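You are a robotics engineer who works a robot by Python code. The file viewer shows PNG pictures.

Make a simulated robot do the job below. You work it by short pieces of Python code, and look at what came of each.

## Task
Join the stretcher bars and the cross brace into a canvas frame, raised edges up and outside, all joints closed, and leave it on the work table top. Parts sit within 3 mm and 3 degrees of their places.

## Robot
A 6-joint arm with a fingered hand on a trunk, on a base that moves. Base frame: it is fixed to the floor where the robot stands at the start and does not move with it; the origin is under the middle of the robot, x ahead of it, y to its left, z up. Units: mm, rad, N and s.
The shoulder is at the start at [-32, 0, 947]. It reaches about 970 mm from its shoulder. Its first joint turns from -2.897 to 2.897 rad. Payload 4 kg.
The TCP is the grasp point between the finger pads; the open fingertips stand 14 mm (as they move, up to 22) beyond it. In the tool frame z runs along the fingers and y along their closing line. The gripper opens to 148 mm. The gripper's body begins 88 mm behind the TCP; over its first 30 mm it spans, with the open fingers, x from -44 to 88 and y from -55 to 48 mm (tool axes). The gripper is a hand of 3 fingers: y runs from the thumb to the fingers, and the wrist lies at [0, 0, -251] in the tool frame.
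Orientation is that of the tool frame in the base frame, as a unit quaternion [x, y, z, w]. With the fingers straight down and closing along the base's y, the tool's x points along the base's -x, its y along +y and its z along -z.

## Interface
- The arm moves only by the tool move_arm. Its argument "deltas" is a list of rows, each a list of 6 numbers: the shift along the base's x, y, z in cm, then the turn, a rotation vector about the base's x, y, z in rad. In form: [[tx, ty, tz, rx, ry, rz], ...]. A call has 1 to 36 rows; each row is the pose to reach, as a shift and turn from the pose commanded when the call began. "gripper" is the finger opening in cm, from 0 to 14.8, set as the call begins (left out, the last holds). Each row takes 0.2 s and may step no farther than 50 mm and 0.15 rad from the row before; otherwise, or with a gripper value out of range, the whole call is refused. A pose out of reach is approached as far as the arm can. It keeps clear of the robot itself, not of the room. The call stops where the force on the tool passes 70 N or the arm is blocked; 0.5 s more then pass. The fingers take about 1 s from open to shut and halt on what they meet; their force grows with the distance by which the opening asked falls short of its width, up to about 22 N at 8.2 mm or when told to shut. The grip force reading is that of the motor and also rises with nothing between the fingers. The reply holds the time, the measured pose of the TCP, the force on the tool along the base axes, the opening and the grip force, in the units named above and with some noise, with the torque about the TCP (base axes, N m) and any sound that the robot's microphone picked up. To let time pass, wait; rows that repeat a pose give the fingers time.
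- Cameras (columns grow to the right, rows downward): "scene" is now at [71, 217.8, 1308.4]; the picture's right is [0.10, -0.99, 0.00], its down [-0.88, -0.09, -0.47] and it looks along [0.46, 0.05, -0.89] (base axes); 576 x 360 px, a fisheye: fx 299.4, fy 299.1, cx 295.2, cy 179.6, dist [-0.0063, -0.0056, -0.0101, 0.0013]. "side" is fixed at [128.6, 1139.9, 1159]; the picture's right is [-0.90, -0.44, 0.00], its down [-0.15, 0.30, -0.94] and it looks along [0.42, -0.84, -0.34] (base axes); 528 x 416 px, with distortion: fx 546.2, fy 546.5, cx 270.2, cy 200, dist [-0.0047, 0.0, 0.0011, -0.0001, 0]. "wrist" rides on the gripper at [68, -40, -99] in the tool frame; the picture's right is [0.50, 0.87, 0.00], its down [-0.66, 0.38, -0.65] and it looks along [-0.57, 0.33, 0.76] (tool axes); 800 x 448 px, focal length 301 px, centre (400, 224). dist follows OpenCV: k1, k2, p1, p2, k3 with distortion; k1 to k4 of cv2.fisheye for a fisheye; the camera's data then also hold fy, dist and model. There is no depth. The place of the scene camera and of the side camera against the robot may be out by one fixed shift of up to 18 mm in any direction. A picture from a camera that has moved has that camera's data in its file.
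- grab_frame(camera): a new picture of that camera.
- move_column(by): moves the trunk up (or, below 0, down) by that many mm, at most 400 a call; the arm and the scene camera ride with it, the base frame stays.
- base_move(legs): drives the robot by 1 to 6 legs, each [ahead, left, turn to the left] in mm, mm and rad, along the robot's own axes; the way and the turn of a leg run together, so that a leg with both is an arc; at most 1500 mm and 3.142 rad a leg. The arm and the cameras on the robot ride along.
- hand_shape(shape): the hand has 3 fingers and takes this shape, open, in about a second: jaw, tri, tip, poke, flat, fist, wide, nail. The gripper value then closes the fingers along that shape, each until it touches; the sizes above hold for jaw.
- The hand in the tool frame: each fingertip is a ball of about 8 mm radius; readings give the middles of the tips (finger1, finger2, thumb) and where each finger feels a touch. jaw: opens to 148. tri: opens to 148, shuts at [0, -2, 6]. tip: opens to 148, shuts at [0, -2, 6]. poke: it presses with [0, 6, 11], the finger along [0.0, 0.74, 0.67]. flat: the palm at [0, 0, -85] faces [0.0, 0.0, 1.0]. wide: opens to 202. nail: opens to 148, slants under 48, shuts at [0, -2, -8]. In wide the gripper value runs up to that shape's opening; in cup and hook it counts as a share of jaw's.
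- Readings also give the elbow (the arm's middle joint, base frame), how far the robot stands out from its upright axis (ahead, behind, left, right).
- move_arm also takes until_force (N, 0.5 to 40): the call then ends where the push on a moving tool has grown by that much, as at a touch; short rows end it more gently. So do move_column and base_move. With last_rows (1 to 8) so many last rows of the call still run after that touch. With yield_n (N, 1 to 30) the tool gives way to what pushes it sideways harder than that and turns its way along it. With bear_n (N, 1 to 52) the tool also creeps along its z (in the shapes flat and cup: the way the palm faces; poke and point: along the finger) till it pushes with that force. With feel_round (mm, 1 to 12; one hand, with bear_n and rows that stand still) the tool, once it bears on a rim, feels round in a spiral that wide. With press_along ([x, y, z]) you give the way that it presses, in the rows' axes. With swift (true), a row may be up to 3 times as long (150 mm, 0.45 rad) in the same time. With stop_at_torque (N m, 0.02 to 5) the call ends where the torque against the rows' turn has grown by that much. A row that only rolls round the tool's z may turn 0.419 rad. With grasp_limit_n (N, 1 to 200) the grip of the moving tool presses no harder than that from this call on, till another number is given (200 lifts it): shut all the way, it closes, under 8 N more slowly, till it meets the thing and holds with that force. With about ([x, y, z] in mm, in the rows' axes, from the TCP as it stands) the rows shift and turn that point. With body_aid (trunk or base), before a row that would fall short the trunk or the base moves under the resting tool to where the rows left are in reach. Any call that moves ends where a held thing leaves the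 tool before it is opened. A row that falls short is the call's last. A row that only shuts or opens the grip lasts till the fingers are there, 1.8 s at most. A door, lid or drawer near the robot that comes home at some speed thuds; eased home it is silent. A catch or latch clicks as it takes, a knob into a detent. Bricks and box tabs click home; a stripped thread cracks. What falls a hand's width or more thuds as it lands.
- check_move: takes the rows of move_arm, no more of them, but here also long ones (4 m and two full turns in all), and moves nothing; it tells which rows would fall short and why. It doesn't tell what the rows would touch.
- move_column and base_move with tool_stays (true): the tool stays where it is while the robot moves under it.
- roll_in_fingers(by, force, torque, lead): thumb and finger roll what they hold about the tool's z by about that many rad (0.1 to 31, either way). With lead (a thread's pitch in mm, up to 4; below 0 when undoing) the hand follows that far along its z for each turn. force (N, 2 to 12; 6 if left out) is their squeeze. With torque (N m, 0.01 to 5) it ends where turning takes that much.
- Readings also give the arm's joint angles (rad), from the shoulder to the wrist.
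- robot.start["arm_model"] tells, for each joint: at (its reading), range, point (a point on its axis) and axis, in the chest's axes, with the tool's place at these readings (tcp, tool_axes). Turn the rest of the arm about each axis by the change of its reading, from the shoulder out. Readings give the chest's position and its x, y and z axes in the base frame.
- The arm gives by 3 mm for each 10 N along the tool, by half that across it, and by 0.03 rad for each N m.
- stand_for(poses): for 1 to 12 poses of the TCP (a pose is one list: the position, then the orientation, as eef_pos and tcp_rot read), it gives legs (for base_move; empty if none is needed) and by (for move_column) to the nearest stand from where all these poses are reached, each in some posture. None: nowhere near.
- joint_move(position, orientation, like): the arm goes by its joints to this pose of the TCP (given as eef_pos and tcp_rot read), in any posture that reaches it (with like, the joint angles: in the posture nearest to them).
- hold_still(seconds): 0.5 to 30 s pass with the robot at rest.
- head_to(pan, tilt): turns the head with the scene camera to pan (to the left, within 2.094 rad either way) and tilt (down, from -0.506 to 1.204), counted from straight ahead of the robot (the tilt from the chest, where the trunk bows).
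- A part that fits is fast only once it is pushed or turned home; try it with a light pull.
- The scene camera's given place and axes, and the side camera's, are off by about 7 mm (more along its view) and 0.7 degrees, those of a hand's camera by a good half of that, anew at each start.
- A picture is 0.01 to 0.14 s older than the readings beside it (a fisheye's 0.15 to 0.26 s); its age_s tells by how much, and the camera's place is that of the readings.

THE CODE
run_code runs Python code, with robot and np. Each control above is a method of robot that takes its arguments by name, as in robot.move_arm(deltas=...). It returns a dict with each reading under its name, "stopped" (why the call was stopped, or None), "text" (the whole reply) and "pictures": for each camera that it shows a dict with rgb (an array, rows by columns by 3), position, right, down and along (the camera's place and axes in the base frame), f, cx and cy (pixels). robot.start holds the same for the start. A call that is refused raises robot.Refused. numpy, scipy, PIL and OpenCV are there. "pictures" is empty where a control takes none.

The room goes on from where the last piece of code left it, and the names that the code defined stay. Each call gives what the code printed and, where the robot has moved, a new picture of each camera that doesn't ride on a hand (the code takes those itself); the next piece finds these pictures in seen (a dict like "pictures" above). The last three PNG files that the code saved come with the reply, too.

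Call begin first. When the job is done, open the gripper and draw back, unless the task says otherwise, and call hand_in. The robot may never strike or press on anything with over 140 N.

Request:
begin()

```text
The code runs in /workdir/runs/start0.
clock: 0.0
eef_pos: [366.1, -169.9, 1018.9]
tcp_rot: [0.0, 1.0, 0.0, 0.0]
ft_force: [0.2, 0.3, 0.4]
wrist_torque: [-0.01, -0.03, 0.03]
width: 147.8
grip_force: 0.1
shape: jaw
fingertips: [[70.9, 40.8, 5.7], [-70.9, 40.8, 5.8], [0.2, -82.2, 6.2]]
joint angles: [0.49, -0.063, 0.0, 1.67, 0.105, 1.342, -2.077]
elbow: [62.1, -7.3, 1313.0]
trunk travel left (down, up): [-98.0, 218.0]
robot x, y, heading: [0.6, -0.1, 0.001]
stands out: [449.0, 317.0, 336.0, 261.0]
chest position: [-60.8, 0.3, 953.6]
chest axes: [[0.9763, 0.0, -0.2166], [0.0, 1.0, 0.0], [0.2166, 0.0, 0.9763]]
head pan, tilt: [0.103, 1.087]
at 0 s; pictures: scene, side
```

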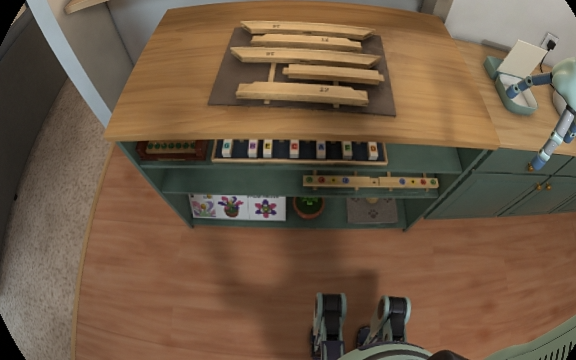

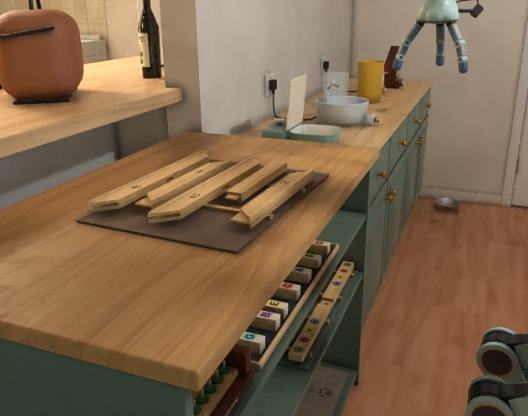

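```python
import cv2, numpy as np, json
from PIL import Image
s=robot.start
print(s.keys())
for k,v in s.items():
    if k not in('pictures','text'): print(k,v)
for k,p in s['pictures'].items():
    print(k,{a:(b if a!='rgb' else b.shape) for a,b in p.items()})
def save(rgb,name,crop=None,sc=1):
    im=Image.fromarray(np.asarray(rgb).astype(np.uint8))
    if crop: im=im.crop(crop)
    if sc!=1: im=im.resize((int(im.width*sc),int(im.height*sc)),Image.BICUBIC)
    im.save(name)
save(s['pictures']['scene']['rgb'],'a.png',(190,0,420,130),5)
save(s['pictures']['side']['rgb'],'b.png',(60,130,350,270),4)
w=robot.grab_frame(camera='wrist')
print(w.keys())
save(w['pictures']['wrist']['rgb'],'c.png')
```

```text
dict_keys(['stopped', 'text', 'clock', 'eef_pos', 'tcp_rot', 'ft_force', 'wrist_torque', 'width', 'grip_force', 'shape', 'fingertips', 'joint angles', 'elbow', 'trunk travel left (down, up)', 'robot x, y, heading', 'stands out', 'chest position', 'chest axes', 'head pan, tilt', 'pictures', 'arm_model'])
stopped None
clock 0.0
eef_pos [366.1, -169.9, 1018.9]
tcp_rot [0.0, 1.0, 0.0, 0.0]
ft_force [0.2, 0.3, 0.4]
wrist_torque [-0.01, -0.03, 0.03]
width 147.8
grip_force 0.1
shape jaw
fingertips [[70.9, 40.8, 5.7], [-70.9, 40.8, 5.8], [0.2, -82.2, 6.2]]
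joint angles [0.49, -0.063, 0.0, 1.67, 0.105, 1.342, -2.077]
elbow [62.1, -7.3, 1313.0]
trunk travel left (down, up) [-98.0, 218.0]
robot x, y, heading [0.6, -0.1, 0.001]
stands out [449.0, 317.0, 336.0, 261.0]
chest position [-60.8, 0.3, 953.6]
chest axes [[0.9763, 0.0, -0.2166], [0.0, 1.0, 0.0], [0.2166, 0.0, 0.9763]]
head pan, tilt [0.103, 1.087]
arm_model {'at': [0.49131, -0.06301, 0.0, 1.67063, 0.10507, 1.34181, -2.07642], 'range': [[-2.86234, 2.86234], [-1.46608, 2.05949], [0.0, 0.0], [0.03491, 2.56563], [-2.86234, 2.86234], [-2.00713, 2.00713], [-3.00197, 3.00197]], 'point': [[30.0, 0.0, -167.5], [30.0, 0.0, 0.0], [23.8, 3.3, 112.1], [42.7, -6.8, 376.1], [141.4, -59.6, 410.0], [348.4, -170.4, 401.3], [363.6, -170.4, 333.0]], 'axis': [[0.0, 0.0, -1.0], [0.4718, 0.8817, 0.0], [0.0, 0.0, 0.0], [0.4718, 0.8817, 0.0], [0.8811, -0.4714, -0.0369], [0.4726, 0.875, 0.1047], [0.2166, -0.0001, -0.9763]], 'slides': [False, False, False, False, False, False, False], 'tcp': [402.7, -170.4, 156.6], 'tool_axes': [[-0.9763, -0.0003, -0.2166], [-0.0003, 1.0, -0.0002], [0.2166, -0.0001, -0.9763]]}
scene {'position': array([  71. ,  217.8, 1308.4]), 'right': array([ 0.1029, -0.9947,  0.    ]), 'down': array([-0.8805, -0.0911, -0.4653]), 'along': array([ 0.4628,  0.0479, -0.8852]), 'f': 299.4, 'cx': 295.2, 'cy': 179.6, 'fy': 299.1, 'dist': array([-0.0063, -0.0056, -0.0101,  0.0013]), 'model': 'fisheye', 'age_s': 0.225, 'rgb': (360, 576, 3)}
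wrist {'position': array([ 297.2, -210.9, 1118.3]), 'right': array([-5.004e-01,  8.658e-01, -1.000e-04]), 'down': array([0.6552, 0.3787, 0.6536]), 'along': array([ 0.5659,  0.3271, -0.7569]), 'f': 300.7, 'cx': 400.0, 'cy': 224.0, 'age_s': 0.024, 'rgb': (448, 800, 3)}
side {'position': array([ 128.6, 1139.9, 1159. ]), 'right': array([-0.8973, -0.4415,  0.    ]), 'down': array([-0.1485,  0.3019, -0.9417]), 'along': array([ 0.4157, -0.845 , -0.3365]), 'f': 546.2, 'cx': 270.2, 'cy': 200.0, 'fy': 546.5, 'dist': array([-0.0047,  0.    ,  0.0011, -0.0001,  0.    ]), 'model': 'radial', 'age_s': 0.021, 'rgb': (416, 528, 3)}
dict_keys(['stopped', 'text', 'taken', 'pictures'])
at 0 s; pictures: a.png, b.png, c.png
```

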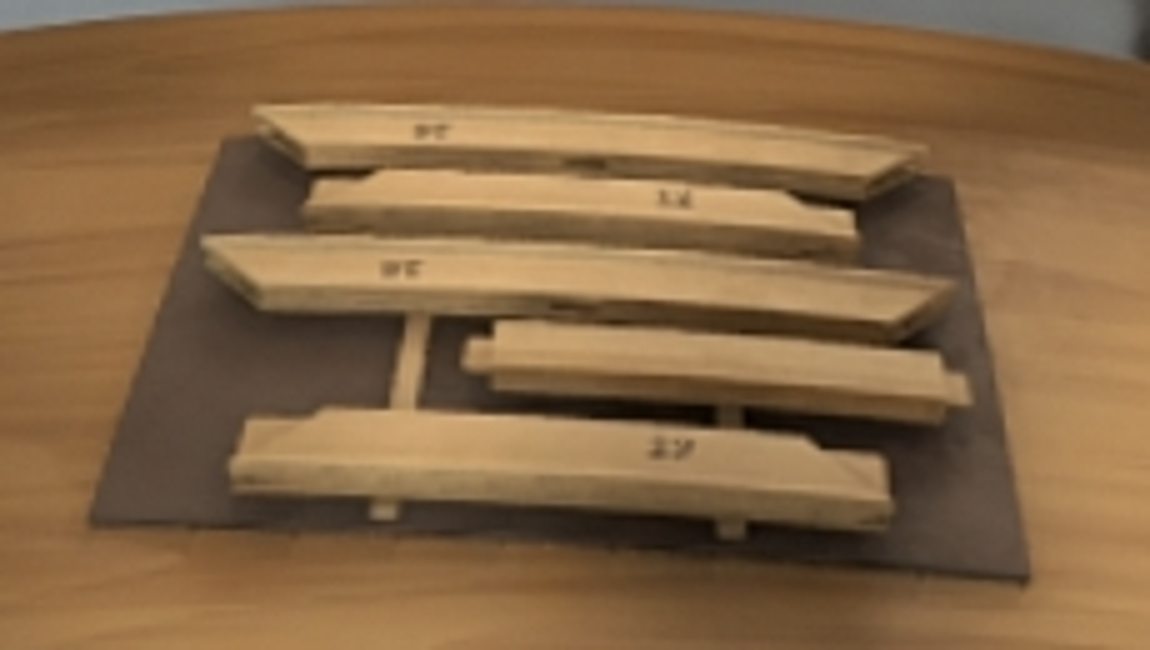

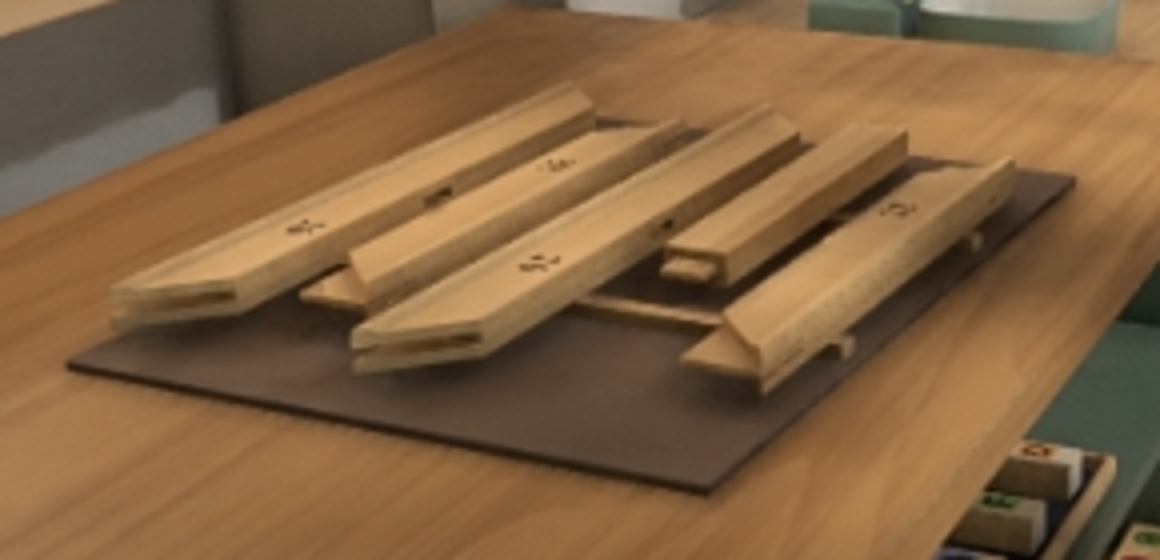

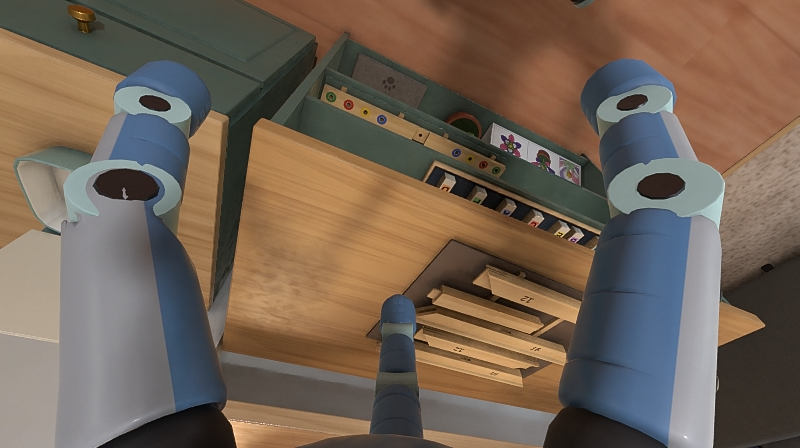

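```python
import time
from scipy.spatial.transform import Rotation as Rot
np.set_printoptions(precision=2,suppress=True,linewidth=160)
def camR(p): return np.array([p['right'],p['down'],p['along']],float)
def Kof(p): return np.array([[p['f'],0,p['cx']],[0,p.get('fy',p['f']),p['cy']],[0,0,1.]])
def ray(p,uv):
    uv=np.array(uv,float).reshape(-1,1,2)
    m=p.get('model')
    if m=='fisheye': n=cv2.fisheye.undistortPoints(uv,Kof(p),np.array(p['dist'],float)).reshape(-1,2)
    elif m: n=cv2.undistortPoints(uv,Kof(p),np.array(p['dist'],float)).reshape(-1,2)
    else: n=(uv.reshape(-1,2)-[p['cx'],p['cy']])/p['f']
    d=np.c_[n,np.ones(len(n))]@camR(p)
    return d/np.linalg.norm(d,axis=1)[:,None]
def proj(p,X):
    X=np.array(X,float).reshape(-1,3)
    c=(X-p['position'])@camR(p).T
    m=p.get('model')
    if m=='fisheye': return cv2.fisheye.projectPoints(c.reshape(-1,1,3),np.zeros(3),np.zeros(3),Kof(p),np.array(p['dist'],float))[0].reshape(-1,2)
    if m: return cv2.projectPoints(c.reshape(-1,1,3),np.zeros(3),np.zeros(3),Kof(p),np.array(p['dist'],float))[0].reshape(-1,2)
    return c[:,:2]/c[:,2:]*p['f']+[p['cx'],p['cy']]
def onz(p,uv,z):
    d=ray(p,uv); o=np.array(p['position'],float)
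    return o+d*((z-o[2])/d[:,2])[:,None]
def tri(obs):
    A=np.zeros((3,3));b=np.zeros(3)
    for p,uv in obs:
        d=ray(p,uv)[0];M=np.eye(3)-np.outer(d,d);A+=M;b+=M@p['position']
    X=np.linalg.solve(A,b)
    return X,[np.round(proj(p,X)[0]-uv,1) for p,uv in obs]
sc=s['pictures']['scene'];sd=s['pictures']['side'];wr=w['pictures']['wrist']
A=lambda u,v:(190+u/5-.4,v/5-.4)
B=lambda u,v:(60+u/4-.4,130+v/4-.4)
print('mat near left',tri([(sc,A(90,525)),(sd,B(708,490))]))
print('mat far left',tri([(sc,A(222,140)),(sd,B(68,366))]))
print('mat near right',tri([(sc,A(1028,580)),(sd,B(1075,178)),(wr,(451,240))]))
print('table near left',tri([(sc,(105,137)),(sd,(195,378)),(wr,(765,325))]))
print('table near right',tri([(sc,(499,146)),(sd,(380,151)),(wr,(257,122))]))
print('long1 left tip',tri([(sc,A(203,238)),(sd,B(355,328))]))
print('long1 right tip',tri([(sc,A(955,283)),(sd,B(768,103))]))
print('long2 left tip',tri([(sc,A(253,106)),(sd,B(108,290))]))
print('long2 right tip',tri([(sc,A(928,147)),(sd,B(572,84))]))
save(sc['rgb'],'a.png',None,2.5);save(sd['rgb'],'b.png',None,2.5)
```

```text
mat near left (array([515.54, 471.42, 797.9 ]), [array([-0.,  0.]), array([0., 0.])])
mat far left (array([835.73, 484.09, 799.82]), [array([0.1, 0.8]), array([-0.8, -1.2])])
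mat near right (array([534.02,  21.49, 791.81]), [array([3.6, 0.3]), array([-0.8,  2.9]), array([3.4, 3.6])])
table near left (array([413.81, 739.71, 782.84]), [array([0.3, 1.5]), array([1. , 1.1]), array([-0.5,  2.5])])
table near right (array([ 497.54, -277.47,  782.85]), [array([3.4, 0.5]), array([-0.9,  1.5]), array([5.6, 3.5])])
long1 left tip (array([696.13, 455.07, 829.8 ]), [array([0. , 0.3]), array([-0.3, -0.4])])
long1 right tip (array([706.68,  60.25, 829.99]), [array([-0. , -0.6]), array([0.4, 0.6])])
long2 left tip (array([831.12, 459.8 , 828.34]), [array([0.1, 0.7]), array([-0.7, -1.1])])
long2 right tip (array([840.3 ,  62.78, 827.99]), [array([-0.,  0.]), array([ 0., -0.])])
at 0 s; pictures: a.png, b.png
```

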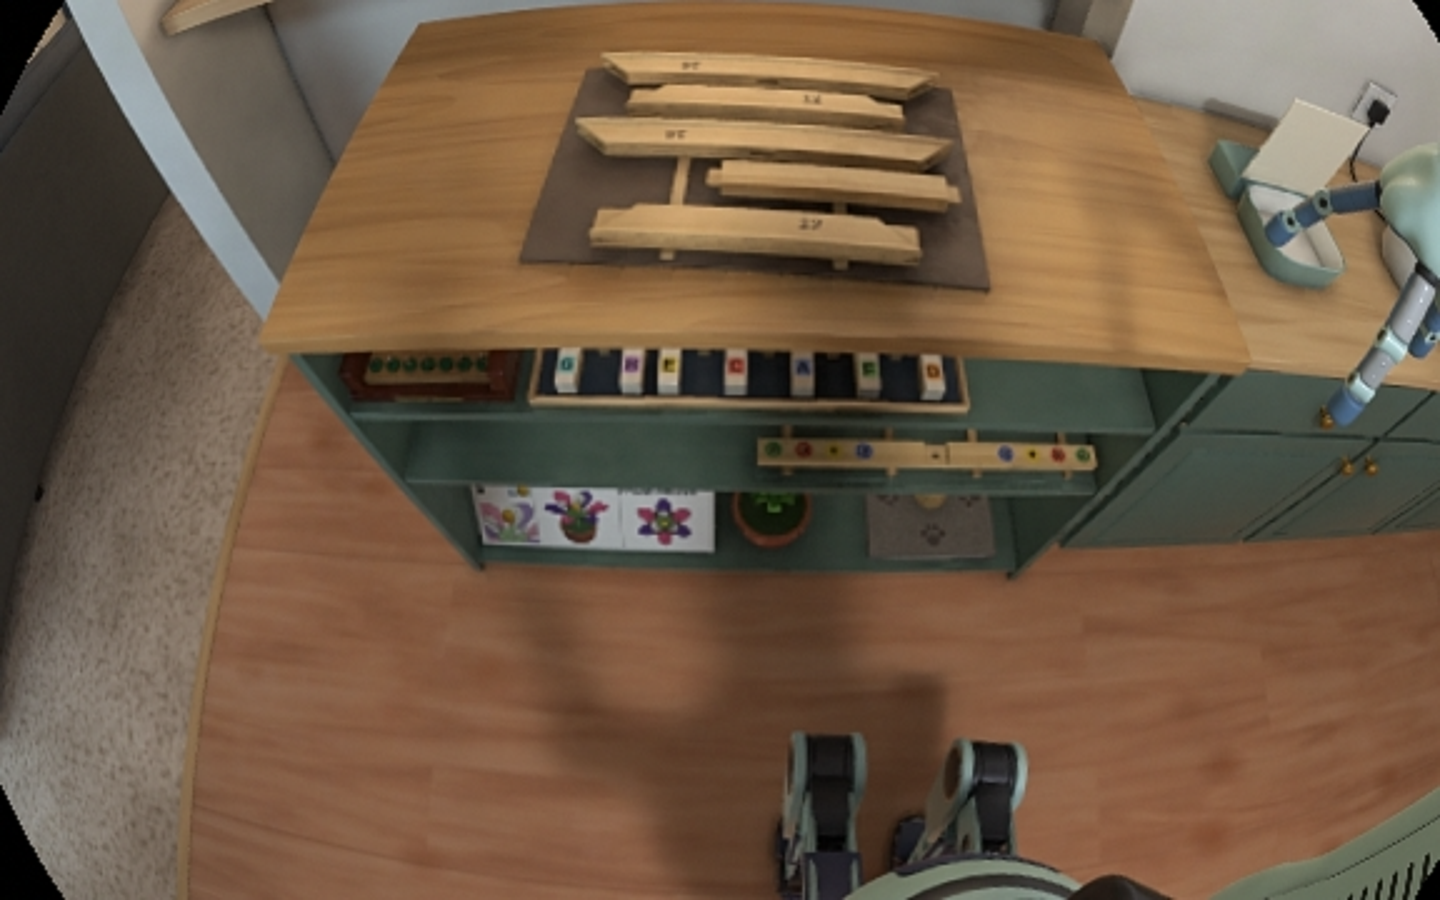

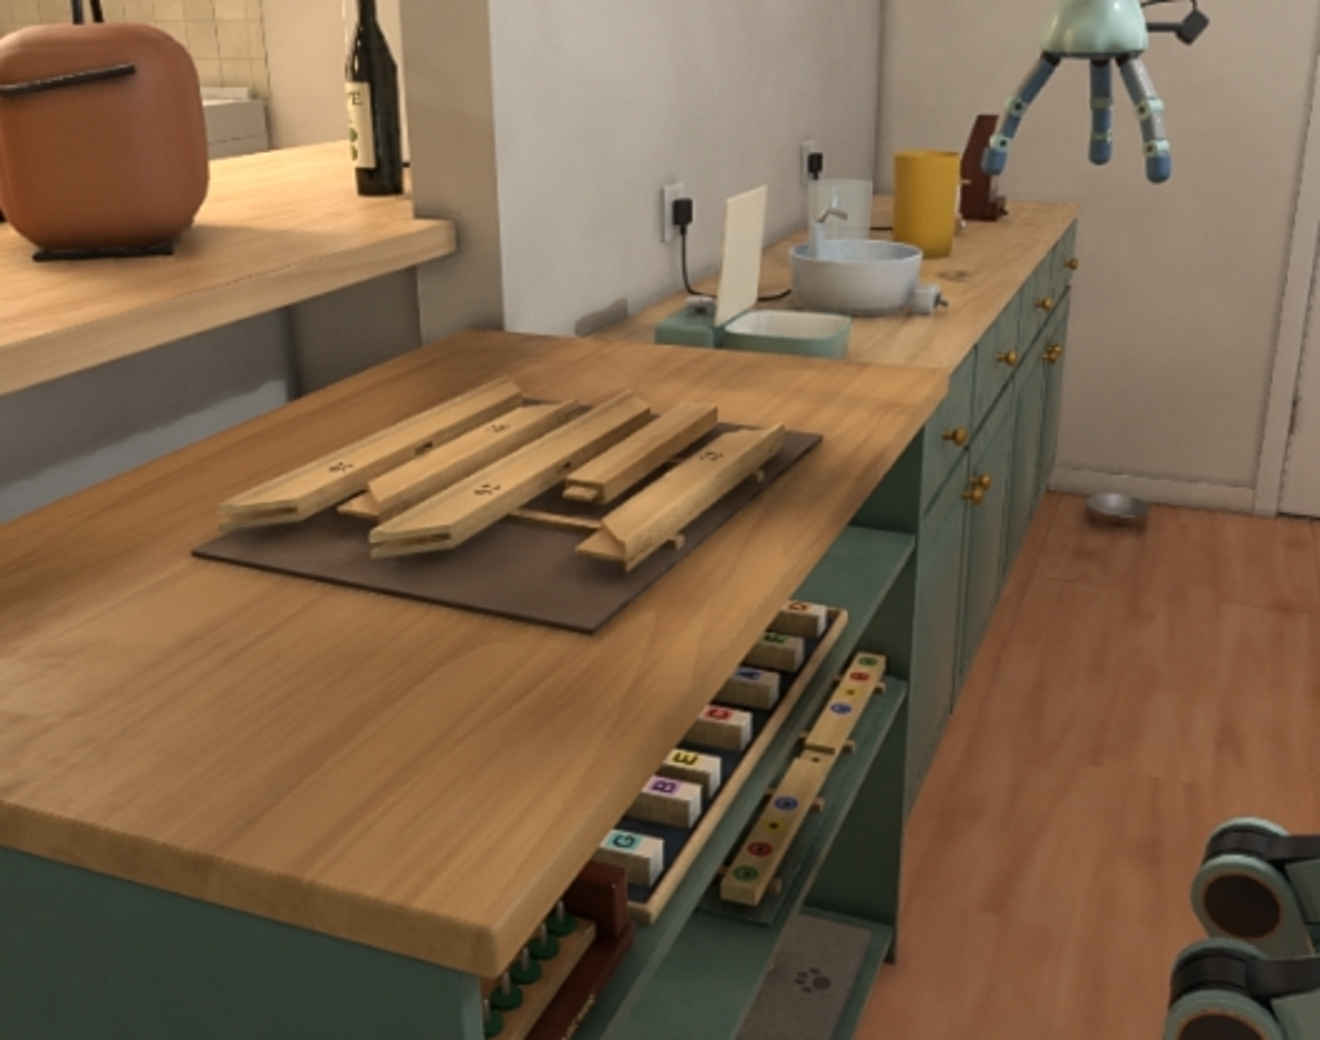

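```python
last=dict(s)
def upd(r):
    global last
    if 'eef_pos' in r: last=r
    return r
def P(): return np.array(last['eef_pos'],float)
def Q(): return Rot.from_quat(last['tcp_rot'])
RD=Rot.from_quat([0,1,0,0])
def Rz(deg): return Rot.from_euler('z',deg,degrees=True)
def Ry(deg): return Rot.from_euler('y',deg,degrees=True)
def Rx(deg): return Rot.from_euler('x',deg,degrees=True)
def show(r=None):
    r=r or last
    print('t',r['clock'],'pos',r['eef_pos'],'dR(deg)',(Rot.from_quat(r['tcp_rot'])*RD.inv()).as_rotvec(degrees=True),'F',r['ft_force'],'T',r['wrist_torque'],'w',r['width'],'g',r['grip_force'],'stop',r['stopped'])
def rows_to(dp,dr,step=45,astep=0.13,nmin=1):
    dp=np.array(dp,float);dr=np.array(dr,float)
    n=int(max(nmin,np.ceil(np.linalg.norm(dp)/step),np.ceil(np.linalg.norm(dr)/astep)))
    return [list(np.r_[dp*k/n/10,dr*k/n]) for k in range(1,n+1)]
def rel(dp=(0,0,0),dr=(0,0,0),step=45,astep=0.13,hold=0,**kw):
    rows=rows_to(dp,dr,step,astep)
    rows+= [rows[-1]]*hold
    return upd(robot.move_arm(deltas=[[float(x) for x in r] for r in rows],**kw))
def goto(pos=None,R=None,step=45,astep=0.13,**kw):
    dp=np.zeros(3) if pos is None else np.array(pos,float)-P()
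    dr=np.zeros(3) if R is None else (R*Q().inv()).as_rotvec()
    return rel(dp,dr,step,astep,**kw)
def chk(pos,R=None):
    dp=np.array(pos,float)-P()
    dr=np.zeros(3) if R is None else (R*Q().inv()).as_rotvec()
    return robot.check_move(deltas=[[float(x) for x in r] for r in rows_to(dp,dr,100,0.3)])
def grab(c): return robot.grab_frame(camera=c)['pictures'][c]
r=robot.stand_for(poses=[[840,260,830,0,1,0,0],[540,260,830,0,1,0,0]])
print(r)
print(chk([500,200,1050],RD))
print(onz(sc,[(105,137),(499,146),(167,9),(440,16)],790))
print(onz(sd,[(195,371),(380,148),(189,132)],790))
print(onz(wr,[(257,125),(765,325),(222,348)],790))
```

```text
{'stopped': None, 'text': 'legs: [[225.0, 0.0, 0.0]]\nby: 200.0', 'legs': [[225.0, 0.0, 0.0]], 'by': 200.0, 'pictures': {}}
{'stopped': None, 'text': 'every row is in reach\nfingertips at the last pose, as now bent (base frame): [[429.0, 240.0, 1044.0], [571.0, 241.0, 1044.0], [500.0, 117.0, 1044.0]]', 'every row is in reach': '', 'fingertips at the last pose, as now bent (base frame)': [[429.0, 240.0, 1044.0], [571.0, 241.0, 1044.0], [500.0, 117.0, 1044.0]], 'pictures': {}}
[[ 413.62  736.16  790.  ]
 [ 491.18 -258.72  790.  ]
 [1017.62  802.98  790.  ]
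 [1089.87 -224.02  790.  ]]
[[ 416.77  736.5   790.  ]
 [ 501.44 -299.24  790.  ]
 [1084.   -235.08  790.  ]]
[[ 495.85 -281.6   790.  ]
 [ 406.27  708.5   790.  ]
 [1060.02 -230.6   790.  ]]
at 0 s; pictures: scene, side
```

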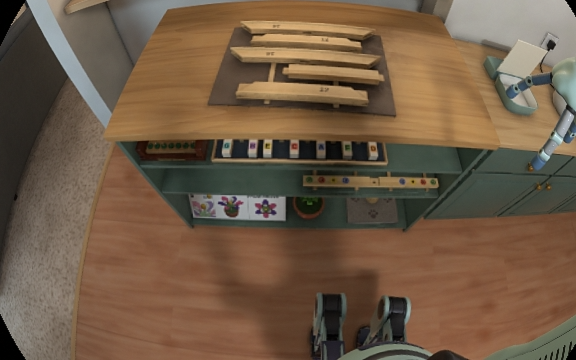

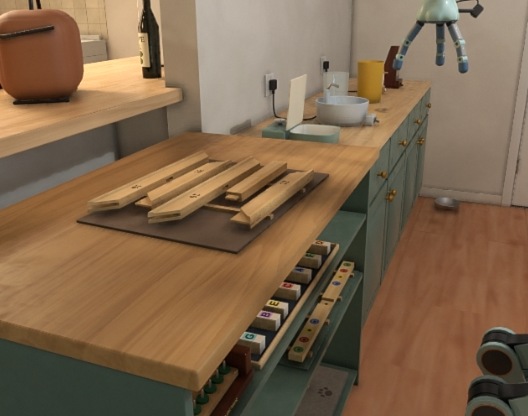

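```python
r=upd(robot.move_column(by=200)); print(r['text'])
```

```text
clock: 3.0
eef_pos: [362.1, -170.5, 1218.7]
tcp_rot: [0.0, 1.0, 0.0, 0.0]
ft_force: [-0.4, -0.6, 0.1]
wrist_torque: [-0.02, -0.04, 0.0]
width: 147.8
grip_force: 0.1
shape: jaw
fingertips: [[70.9, 40.8, 5.7], [-70.9, 40.8, 5.8], [0.2, -82.2, 6.2]]
joint angles: [0.456, 0.003, 0.0, 1.73, 0.045, 1.318, -2.037]
elbow: [59.3, -16.9, 1518.6]
trunk travel left (down, up): [-298.0, 18.0]
robot x, y, heading: [0.4, -0.1, 0.001]
stands out: [446.0, 260.0, 337.0, 261.0]
chest position: [-48.3, 0.5, 1152.8]
chest axes: [[0.9948, 0.0, -0.1014], [0.0, 1.0, -0.0001], [0.1014, 0.0001, 0.9948]]
head pan, tilt: [0.103, 1.087]
at 3 s; pictures: scene, side
```

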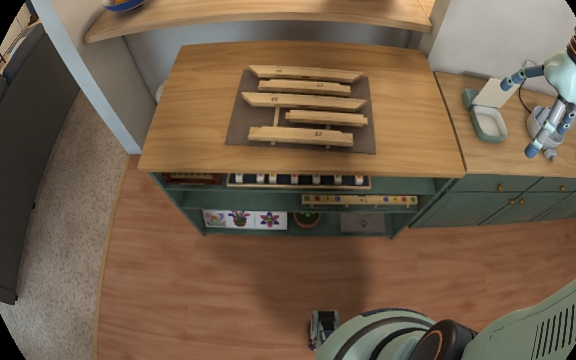

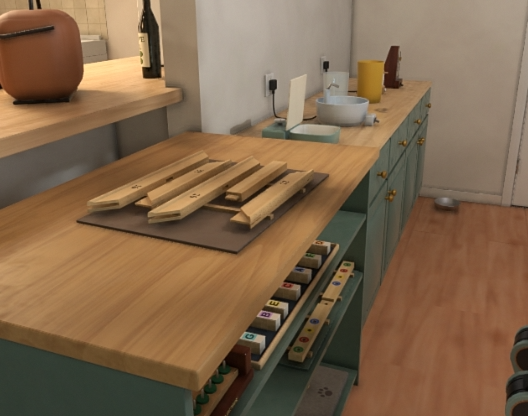

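```python
sc2=seen['scene'];sd2=seen['side']
print(sc2['position'])
print('knee at start',tri([(sc,(331,303)),(sd,(500,465-100))]))
for z in (300,400,500): print(z,onz(sc2,[(325,310)],z),onz(sc,[(331,294)],z))
print('table foot',onz(sc2,[(205,236),(392,238)],0))
r=upd(robot.base_move(legs=[[120,200,0.08]])); print(r['text'])
```

```text
[  43.5  217.9 1512.1]
knee at start (array([128.96, 129.1 , 492.37]), [array([-0.5,  2.8]), array([-4.1, -1.5])])
300 [[113.16 106.64 300.  ]] [[183.06 109.88 300.  ]]
400 [[107.42 115.82 400.  ]] [[171.95 120.58 400.  ]]
500 [[101.67 125.   500.  ]] [[160.84 131.28 500.  ]]
table foot [[ 443.99  749.26    0.  ]
 [ 535.3  -259.      0.  ]]
clock: 5.7
eef_pos: [488.7, 63.6, 1218.4]
tcp_rot: [-0.04, 0.999, 0.0, 0.0]
ft_force: [-0.3, 0.0, -0.2]
wrist_torque: [-0.03, -0.01, 0.0]
width: 147.8
grip_force: 0.0
shape: jaw
fingertips: [[70.9, 40.8, 5.7], [-70.9, 40.8, 5.8], [0.2, -82.2, 6.2]]
joint angles: [0.456, 0.003, 0.0, 1.724, 0.047, 1.321, -2.037]
elbow: [173.5, 191.6, 1517.6]
trunk travel left (down, up): [-297.0, 19.0]
robot x, y, heading: [111.3, 203.9, 0.079]
stands out: [449.0, 260.0, 337.0, 261.0]
chest position: [65.3, 201.5, 1153.0]
chest axes: [[0.9915, 0.0797, -0.1029], [-0.0802, 0.9968, -0.0003], [0.1026, 0.0086, 0.9947]]
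head pan, tilt: [0.103, 1.087]
at 6 s; pictures: scene, side
```

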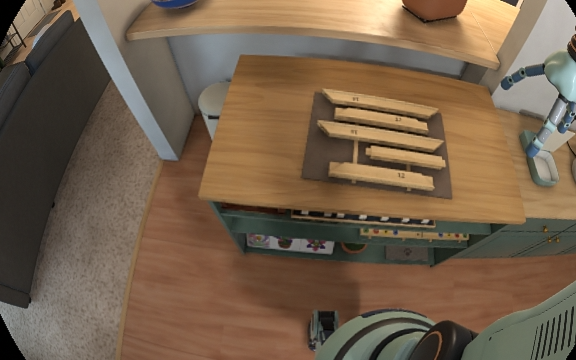

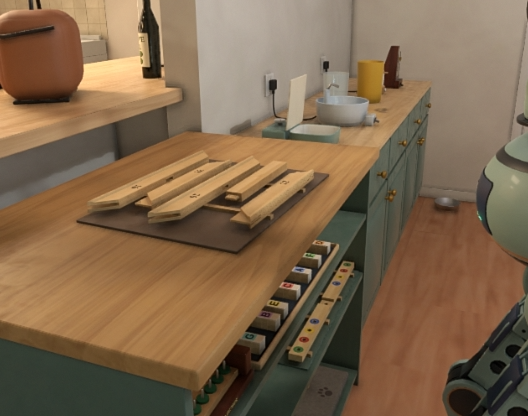

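```python
r=upd(robot.base_move(legs=[[90,0,0]])); show(); print(r['robot x, y, heading'])
# camera in tool
R0=RD.as_matrix()
CT=np.array([wr['right'],wr['down'],wr['along']])@R0   # rows: cam axes in tool
Cp=R0.T@(wr['position']-np.array(s['eef_pos']))
print(CT,Cp)
def campose(C,look,up):
    a=np.array(look,float)-np.array(C,float);a/=np.linalg.norm(a)
    d=-np.array(up,float);d-=a*(d@a);d/=np.linalg.norm(d)
    rr=np.cross(d,a)
    R=Rot.from_matrix(np.array([rr,d,a]).T@CT)
    return np.array(C)-R.apply(Cp),R
for up in ([1,0,0],[-1,0,0],[0,1,0],[0,-1,0]):
    p,R=campose([680,260,1130],[680,260,800],up)
    print(up,p,R.as_quat(),chk(p,R)['text'])
```

```text
t 7.2 pos [579.9, 71.2, 1217.9] dR(deg) [0.   0.11 4.59] F [-0.1, 0.0, -0.4] T [-0.03, 0.04, 0.0] w 147.8 g 0.0 stop None
[199.6, 211.0, 0.078]
[[ 0.5   0.87  0.  ]
 [-0.66  0.38 -0.65]
 [-0.57  0.33  0.76]] [ 68.9 -41.  -99.4]
[1, 0, 0] [ 684.29  258.98 1002.37] [ 0.91 -0.24  0.34 -0.09] every row is in reach
fingertips at the last pose, as now bent (base frame): [[718.0, 187.0, 1026.0], [625.0, 258.0, 946.0], [718.0, 329.0, 1026.0]]
[-1, 0, 0] [ 675.71  261.02 1002.37] [ 0.24  0.91 -0.09 -0.34] every row is in reach
fingertips at the last pose, as now bent (base frame): [[639.0, 331.0, 1026.0], [733.0, 260.0, 946.0], [639.0, 189.0, 1026.0]]
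[0, 1, 0] [ 681.02  264.29 1002.37] [ 0.81  0.47  0.17 -0.3 ] every row is in reach
fingertips at the last pose, as now bent (base frame): [[751.0, 299.0, 1026.0], [680.0, 205.0, 946.0], [609.0, 299.0, 1026.0]]
[0, -1, 0] [ 678.98  255.71 1002.37] [-0.47  0.81 -0.3  -0.17] every row is in reach
fingertips at the last pose, as now bent (base frame): [[607.0, 220.0, 1026.0], [678.0, 313.0, 946.0], [749.0, 220.0, 1026.0]]
at 7 s; pictures: scene, side
```

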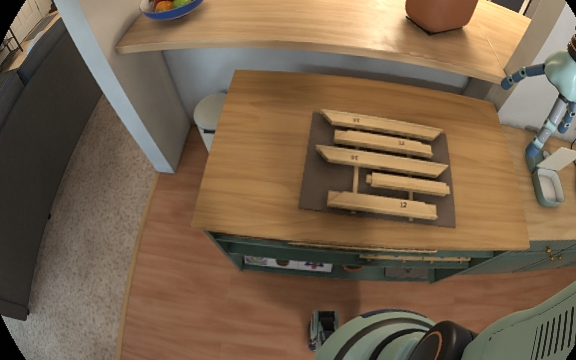

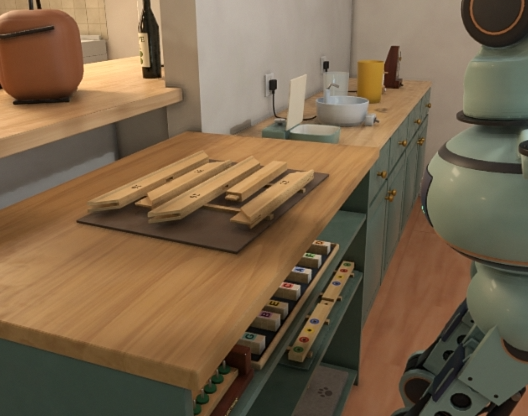

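```python
p,R=campose([680,260,1130],[680,260,800],[1,0,0])
r=goto(p,R); show(); print(r['joint angles'], r['chest position'])
W1=grab('wrist'); save(W1['rgb'],'a.png',None,2)
```

```text
t 11.5 pos [683.3, 258.2, 1004.4] dR(deg) [-52.81 -13.95 141.82] F [0.4, 0.0, 1.0] T [-0.02, -0.03, -0.01] w 147.8 g 0.1 stop None
[-0.065, 0.232, 0.0, 2.374, -2.787, 0.293, -1.285] [155.0, 207.2, 1153.1]
at 12 s; pictures: scene, side, a.png
```

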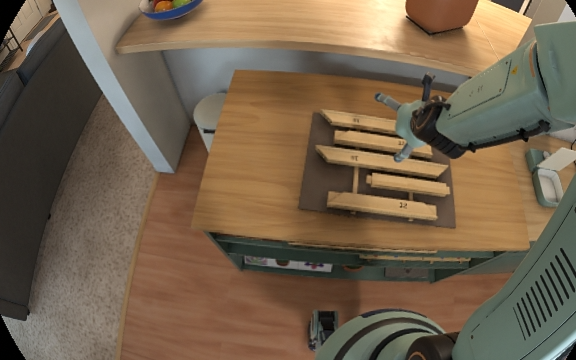

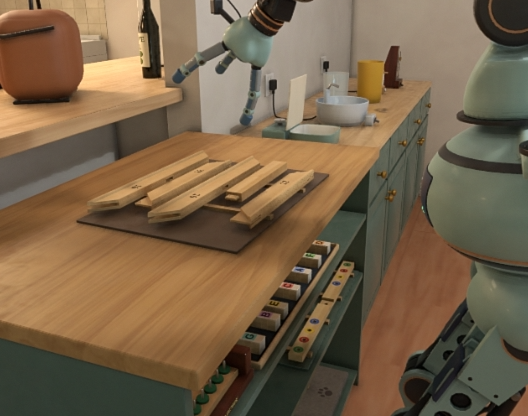

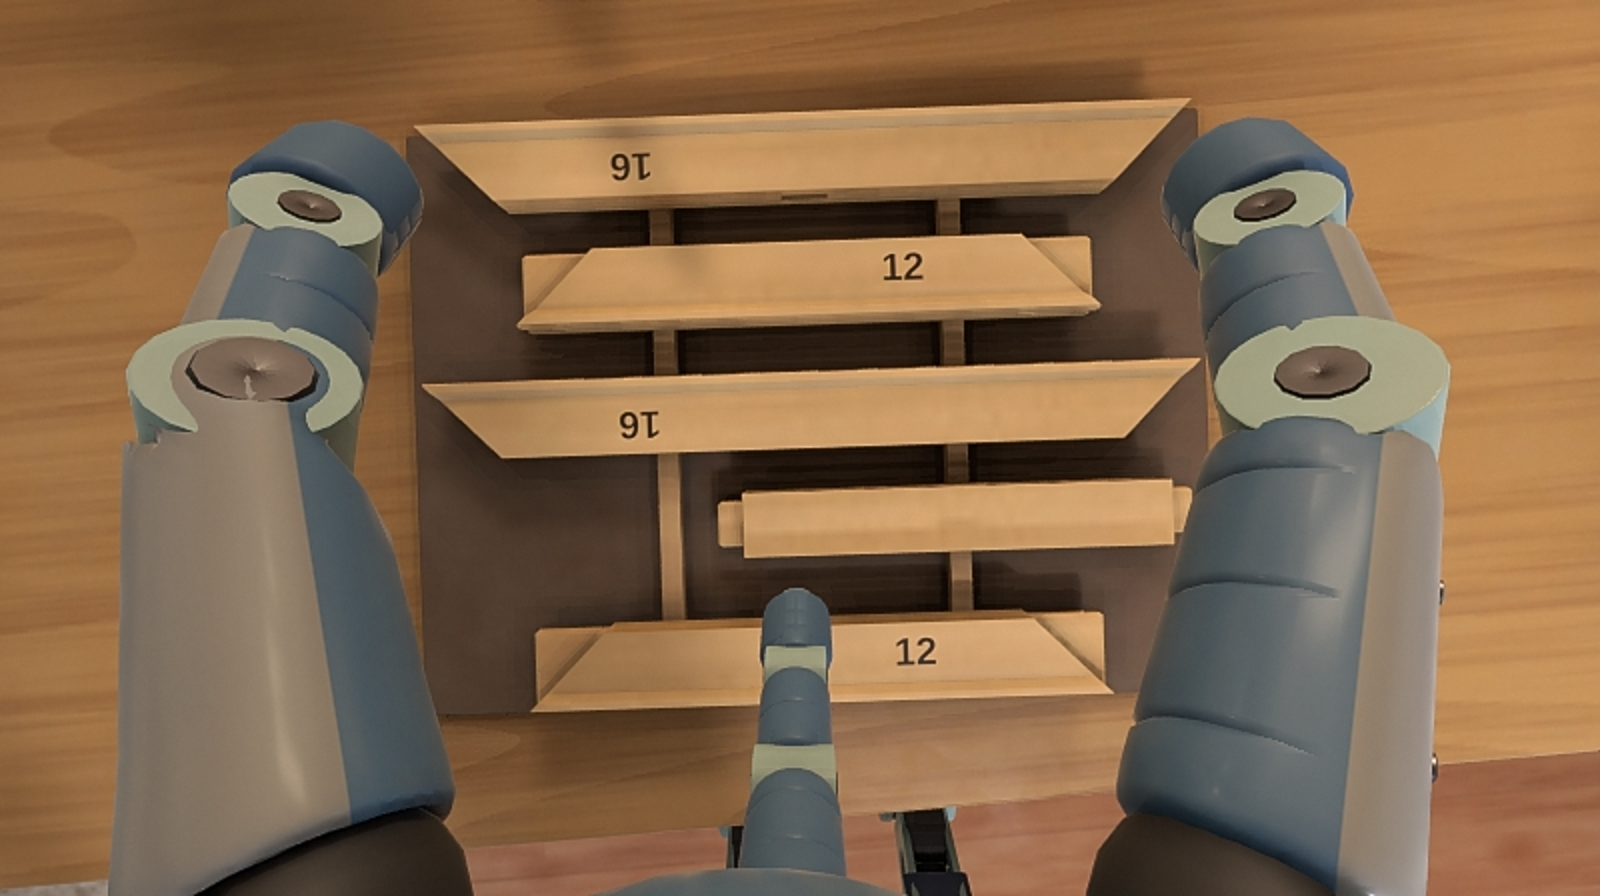

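```python
def tipz(p,R):
    T=np.array([[71,41,6],[-71,41,6],[0,-82,6]])
    return (p+R.apply(T))[:,2].min()-8
views={}
def look(name,C,L,up,go=True):
    p,R=campose(C,L,up)
    c=chk(p,R)
    print(name,p,'tipz',round(tipz(p,R)),c['text'].split('\n')[0])
    if go and 'every row' in c['text']:
        goto(p,R); robot.hold_still(seconds=0.5); show(); print(last['joint angles'])
        views[name]=grab('wrist'); views[name]['tcp']=P(); views[name]['R']=Q()
        return views[name]
W1['tcp']=P();W1['R']=Q();views['top']=W1
look('l',[690,560,1020],[720,400,820],[1,0,0],False)
look('l',[690,560,1020],[720,400,820],[0,-1,0],False)
look('l',[720,400,1060],[720,400,820],[1,0,0],False)
look('l',[600,400,1040],[740,400,820],[1,0,0],False)
v=look('l1',[740,400,1050],[740,400,820],[1,0,0])
save(v['rgb'],'a.png',None,2)
v=look('r1',[740,130,1050],[740,130,820],[1,0,0])
save(v['rgb'],'b.png',None,2)
```

```text
l [709.11 480.33 922.04] tipz 864 every row is in reach
l [703.44 477.44 923.5 ] tipz 835 would fall short: row 6 (row 6: joint 5 at its end (1 is at the shoulder); short by 17.0 mm and 0.122 rad; no clear posture reaches the last pose from here; it does with the base 71.0 mm ahead and 71.0 to the left; it does with the tool turned by [0.401, -0.052, 0.314] rad about the base axes; with body_aid the robot looks for a place from which the rows are in reach)
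l [724.29 398.98 932.37] tipz 866 every row is in reach
l [672.14 398.98 934.63] tipz 846 every row is in reach
l1 [744.29 398.98 922.37] tipz 856 every row is in reach
t 12.8 pos [743.4, 398.9, 922.7] dR(deg) [-52.4  -14.23 141.72] F [0.6, 0.1, 0.4] T [0.0, 0.02, 0.0] w 147.8 g 0.1 stop None
[-0.365, 0.595, 0.0, 2.044, -2.248, 0.403, -1.574]
r1 [744.29 128.98 922.37] tipz 856 would fall short: row 2, 3 (row 2: joint 4 at its end (1 is at the shoulder); short by 37.0 mm and 0.017 rad; another posture of the arm reaches the last pose; with body_aid the robot looks for a place from which the rows are in reach)
Traceback (most recent call last):
  File "code8", line 22, in <module>
    save(v['rgb'],'b.png',None,2)
         ~^^^^^^^
TypeError: 'NoneType' object is not subscriptable
at 13 s; pictures: scene, side, a.png
```

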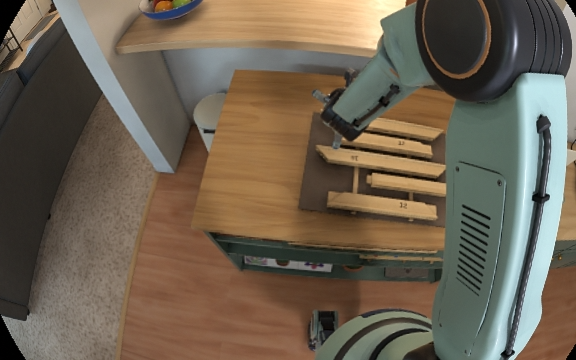

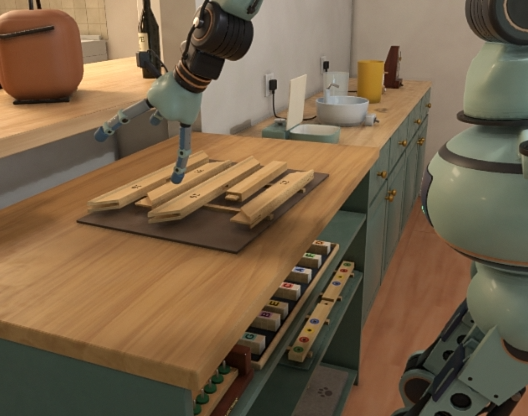

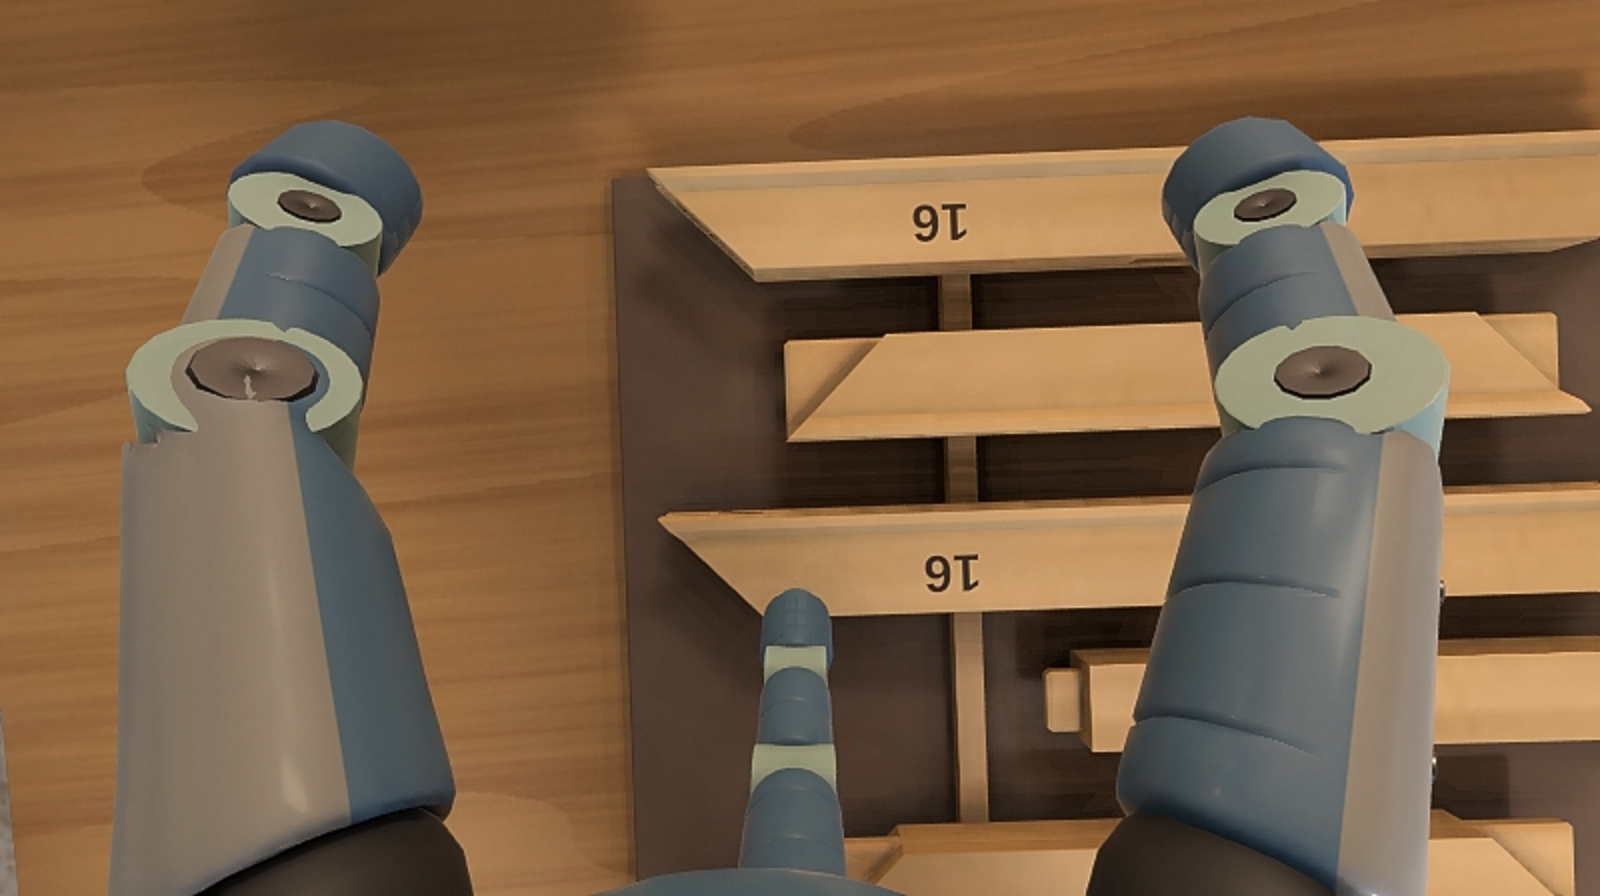

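```python
def TD(psi): return Rz(psi)*RD
rel([0,0,80]); 
for psi in (-210,-170,-130):
    print(psi,chk([680,540,1000],TD(psi))['text'].split('\n')[0])
goto([680,540,1000],TD(-190)); show(); print(last['joint angles'])
goto([680,540,1000],TD(-120)); show(); print(last['joint angles'])
def snap(name,sc=2,crop=None,fn='a.png'):
    upd(robot.hold_still(seconds=0.5))
    v=grab('wrist'); v['tcp']=P(); v['R']=Q(); v['rd']=last; views[name]=v
    if fn: save(v['rgb'],fn,crop,sc)
    return v
snap('l2')
```

```text
-210 would fall short: row 2, 3 (row 2: joint 6 at its end (1 is at the shoulder); short by 51.0 mm and 0.244 rad; another posture of the arm reaches the last pose; with body_aid the robot looks for a place from which the rows are in reach)
-170 would fall short: row 2, 3, 4 (row 2: joint 6 at its end (1 is at the shoulder); short by 39.0 mm and 0.262 rad; another posture of the arm reaches the last pose; with body_aid the robot looks for a place from which the rows are in reach)
-130 would fall short: row 2, 3, 4, 5, 6 (row 2: joint 6 at its end (1 is at the shoulder); short by 18.0 mm and 0.175 rad; another posture of the arm reaches the last pose; with body_aid the robot looks for a place from which the rows are in reach)
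t 14.9 pos [723.9, 441.0, 999.5] dR(deg) [-39.78 -10.38 150.97] F [0.4, 0.5, 0.0] T [0.01, 0.01, 0.01] w 147.8 g 0.0 stop None
[-0.426, 0.428, 0.0, 1.915, -0.874, 0.344, -3.014]
t 15.4 pos [722.6, 441.8, 999.4] dR(deg) [-39.81 -10.76 152.03] F [0.5, -0.4, -0.5] T [-0.01, 0.01, 0.03] w 147.8 g 0.1 stop None
[-0.426, 0.428, 0.0, 1.922, -0.881, 0.332, -3.021]
at 16 s; pictures: scene, side, a.png
```

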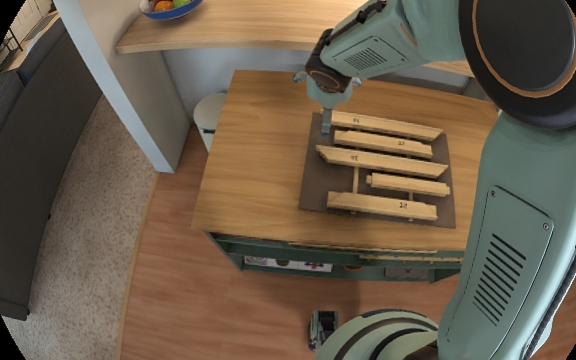

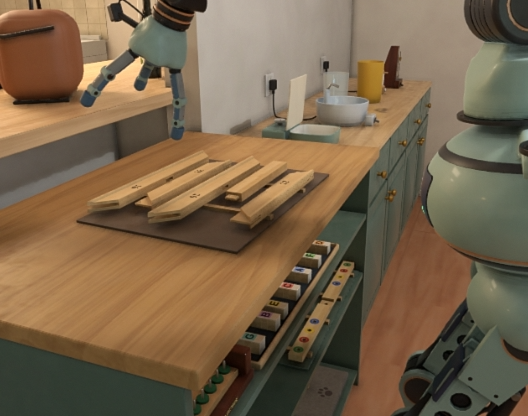

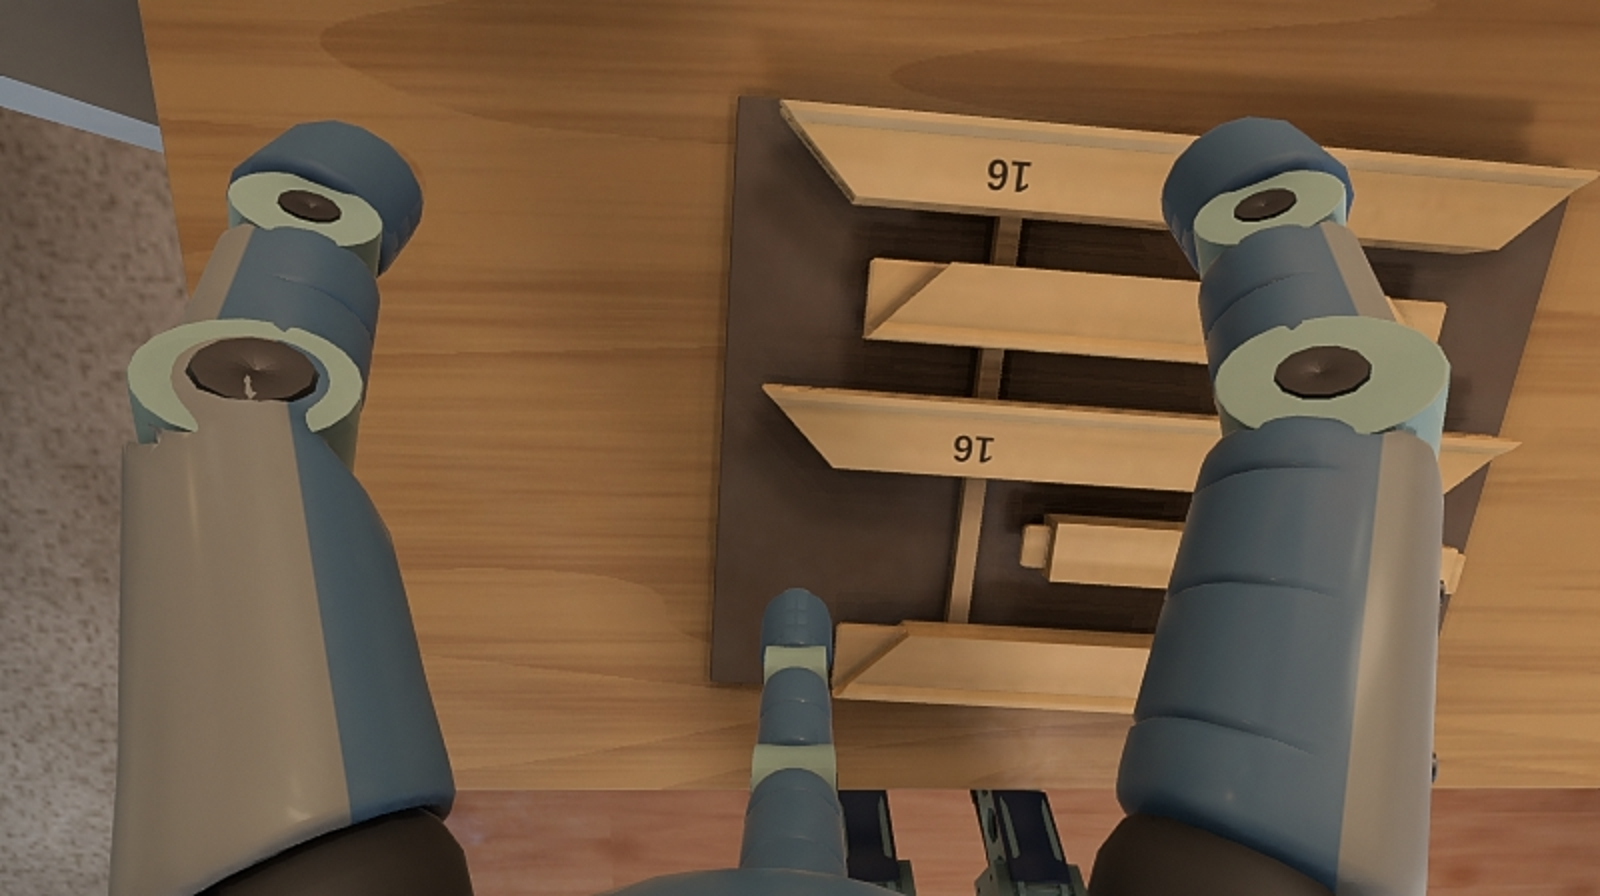

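```python
def go(pos=None,R=None,dr=None,**kw):
    dp=np.zeros(3) if pos is None else np.array(pos,float)-P()
    if dr is None: dr=np.zeros(3) if R is None else (R*Q().inv()).as_rotvec()
    c=robot.check_move(deltas=[[float(x) for x in r] for r in rows_to(dp,dr)][:36])
    if 'every row' not in c['text']: raise RuntimeError(c['text'])
    return rel(dp,dr,**kw)
def yaw():
    x=Q().apply([0,1,0]); return np.degrees(np.arctan2(-x[0],x[1]))
def turn(psi,pos=None,**kw):
    # turn about vertical to yaw psi (deg), taking the way that suits the last joint
    j7=last['joint angles'][6]; d=(psi-yaw()+180)%360-180
    cands=[d,d-360,d+360]
    dj1=0
    if pos is not None:
        b=np.array(last['chest position'][:2]); a0=np.arctan2(*(P()[:2]-b)[::-1]); a1=np.arctan2(*(np.array(pos[:2])-b)[::-1]); dj1=a1-a0
    ok=[c for c in cands if abs(j7-np.radians(c)+dj1)<2.97]
    if not ok: raise RuntimeError('no way round')
    d=min(ok,key=abs)
    while abs(d)>170:
        st=np.sign(d)*120; go(None,dr=[0,0,np.radians(st)]); d-=st
    return go(pos,TD(psi),**kw)
go([700,441,1030]); 
go(None,TD(60)); show(); print(last['joint angles'])
turn(-120,[680,560,1000]); show(); print(last['joint angles'])
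go([720,540,850]); show()
snap('l2')
```

```text
t 20.0 pos [700.6, 440.0, 1029.9] dR(deg) [ 0.72 -0.24 60.16] F [-0.3, 0.9, -0.2] T [0.0, -0.02, 0.01] w 147.8 g 0.2 stop None
[-0.344, 0.531, 0.0, 1.499, -0.024, 1.012, -2.187]
t 26.3 pos [679.3, 559.0, 998.9] dR(deg) [  -0.28    0.14 -119.74] F [0.6, 0.8, -0.7] T [0.0, 0.02, -0.02] w 147.8 g 0.0 stop None
[-0.545, 0.688, 0.0, 1.323, -0.061, 1.045, 1.171]
t 27.5 pos [721.2, 541.5, 850.3] dR(deg) [  -0.28    0.14 -119.59] F [1.0, -0.9, 0.4] T [0.01, -0.05, -0.03] w 147.8 g 0.2 stop None
at 28 s; pictures: scene, side, a.png
```

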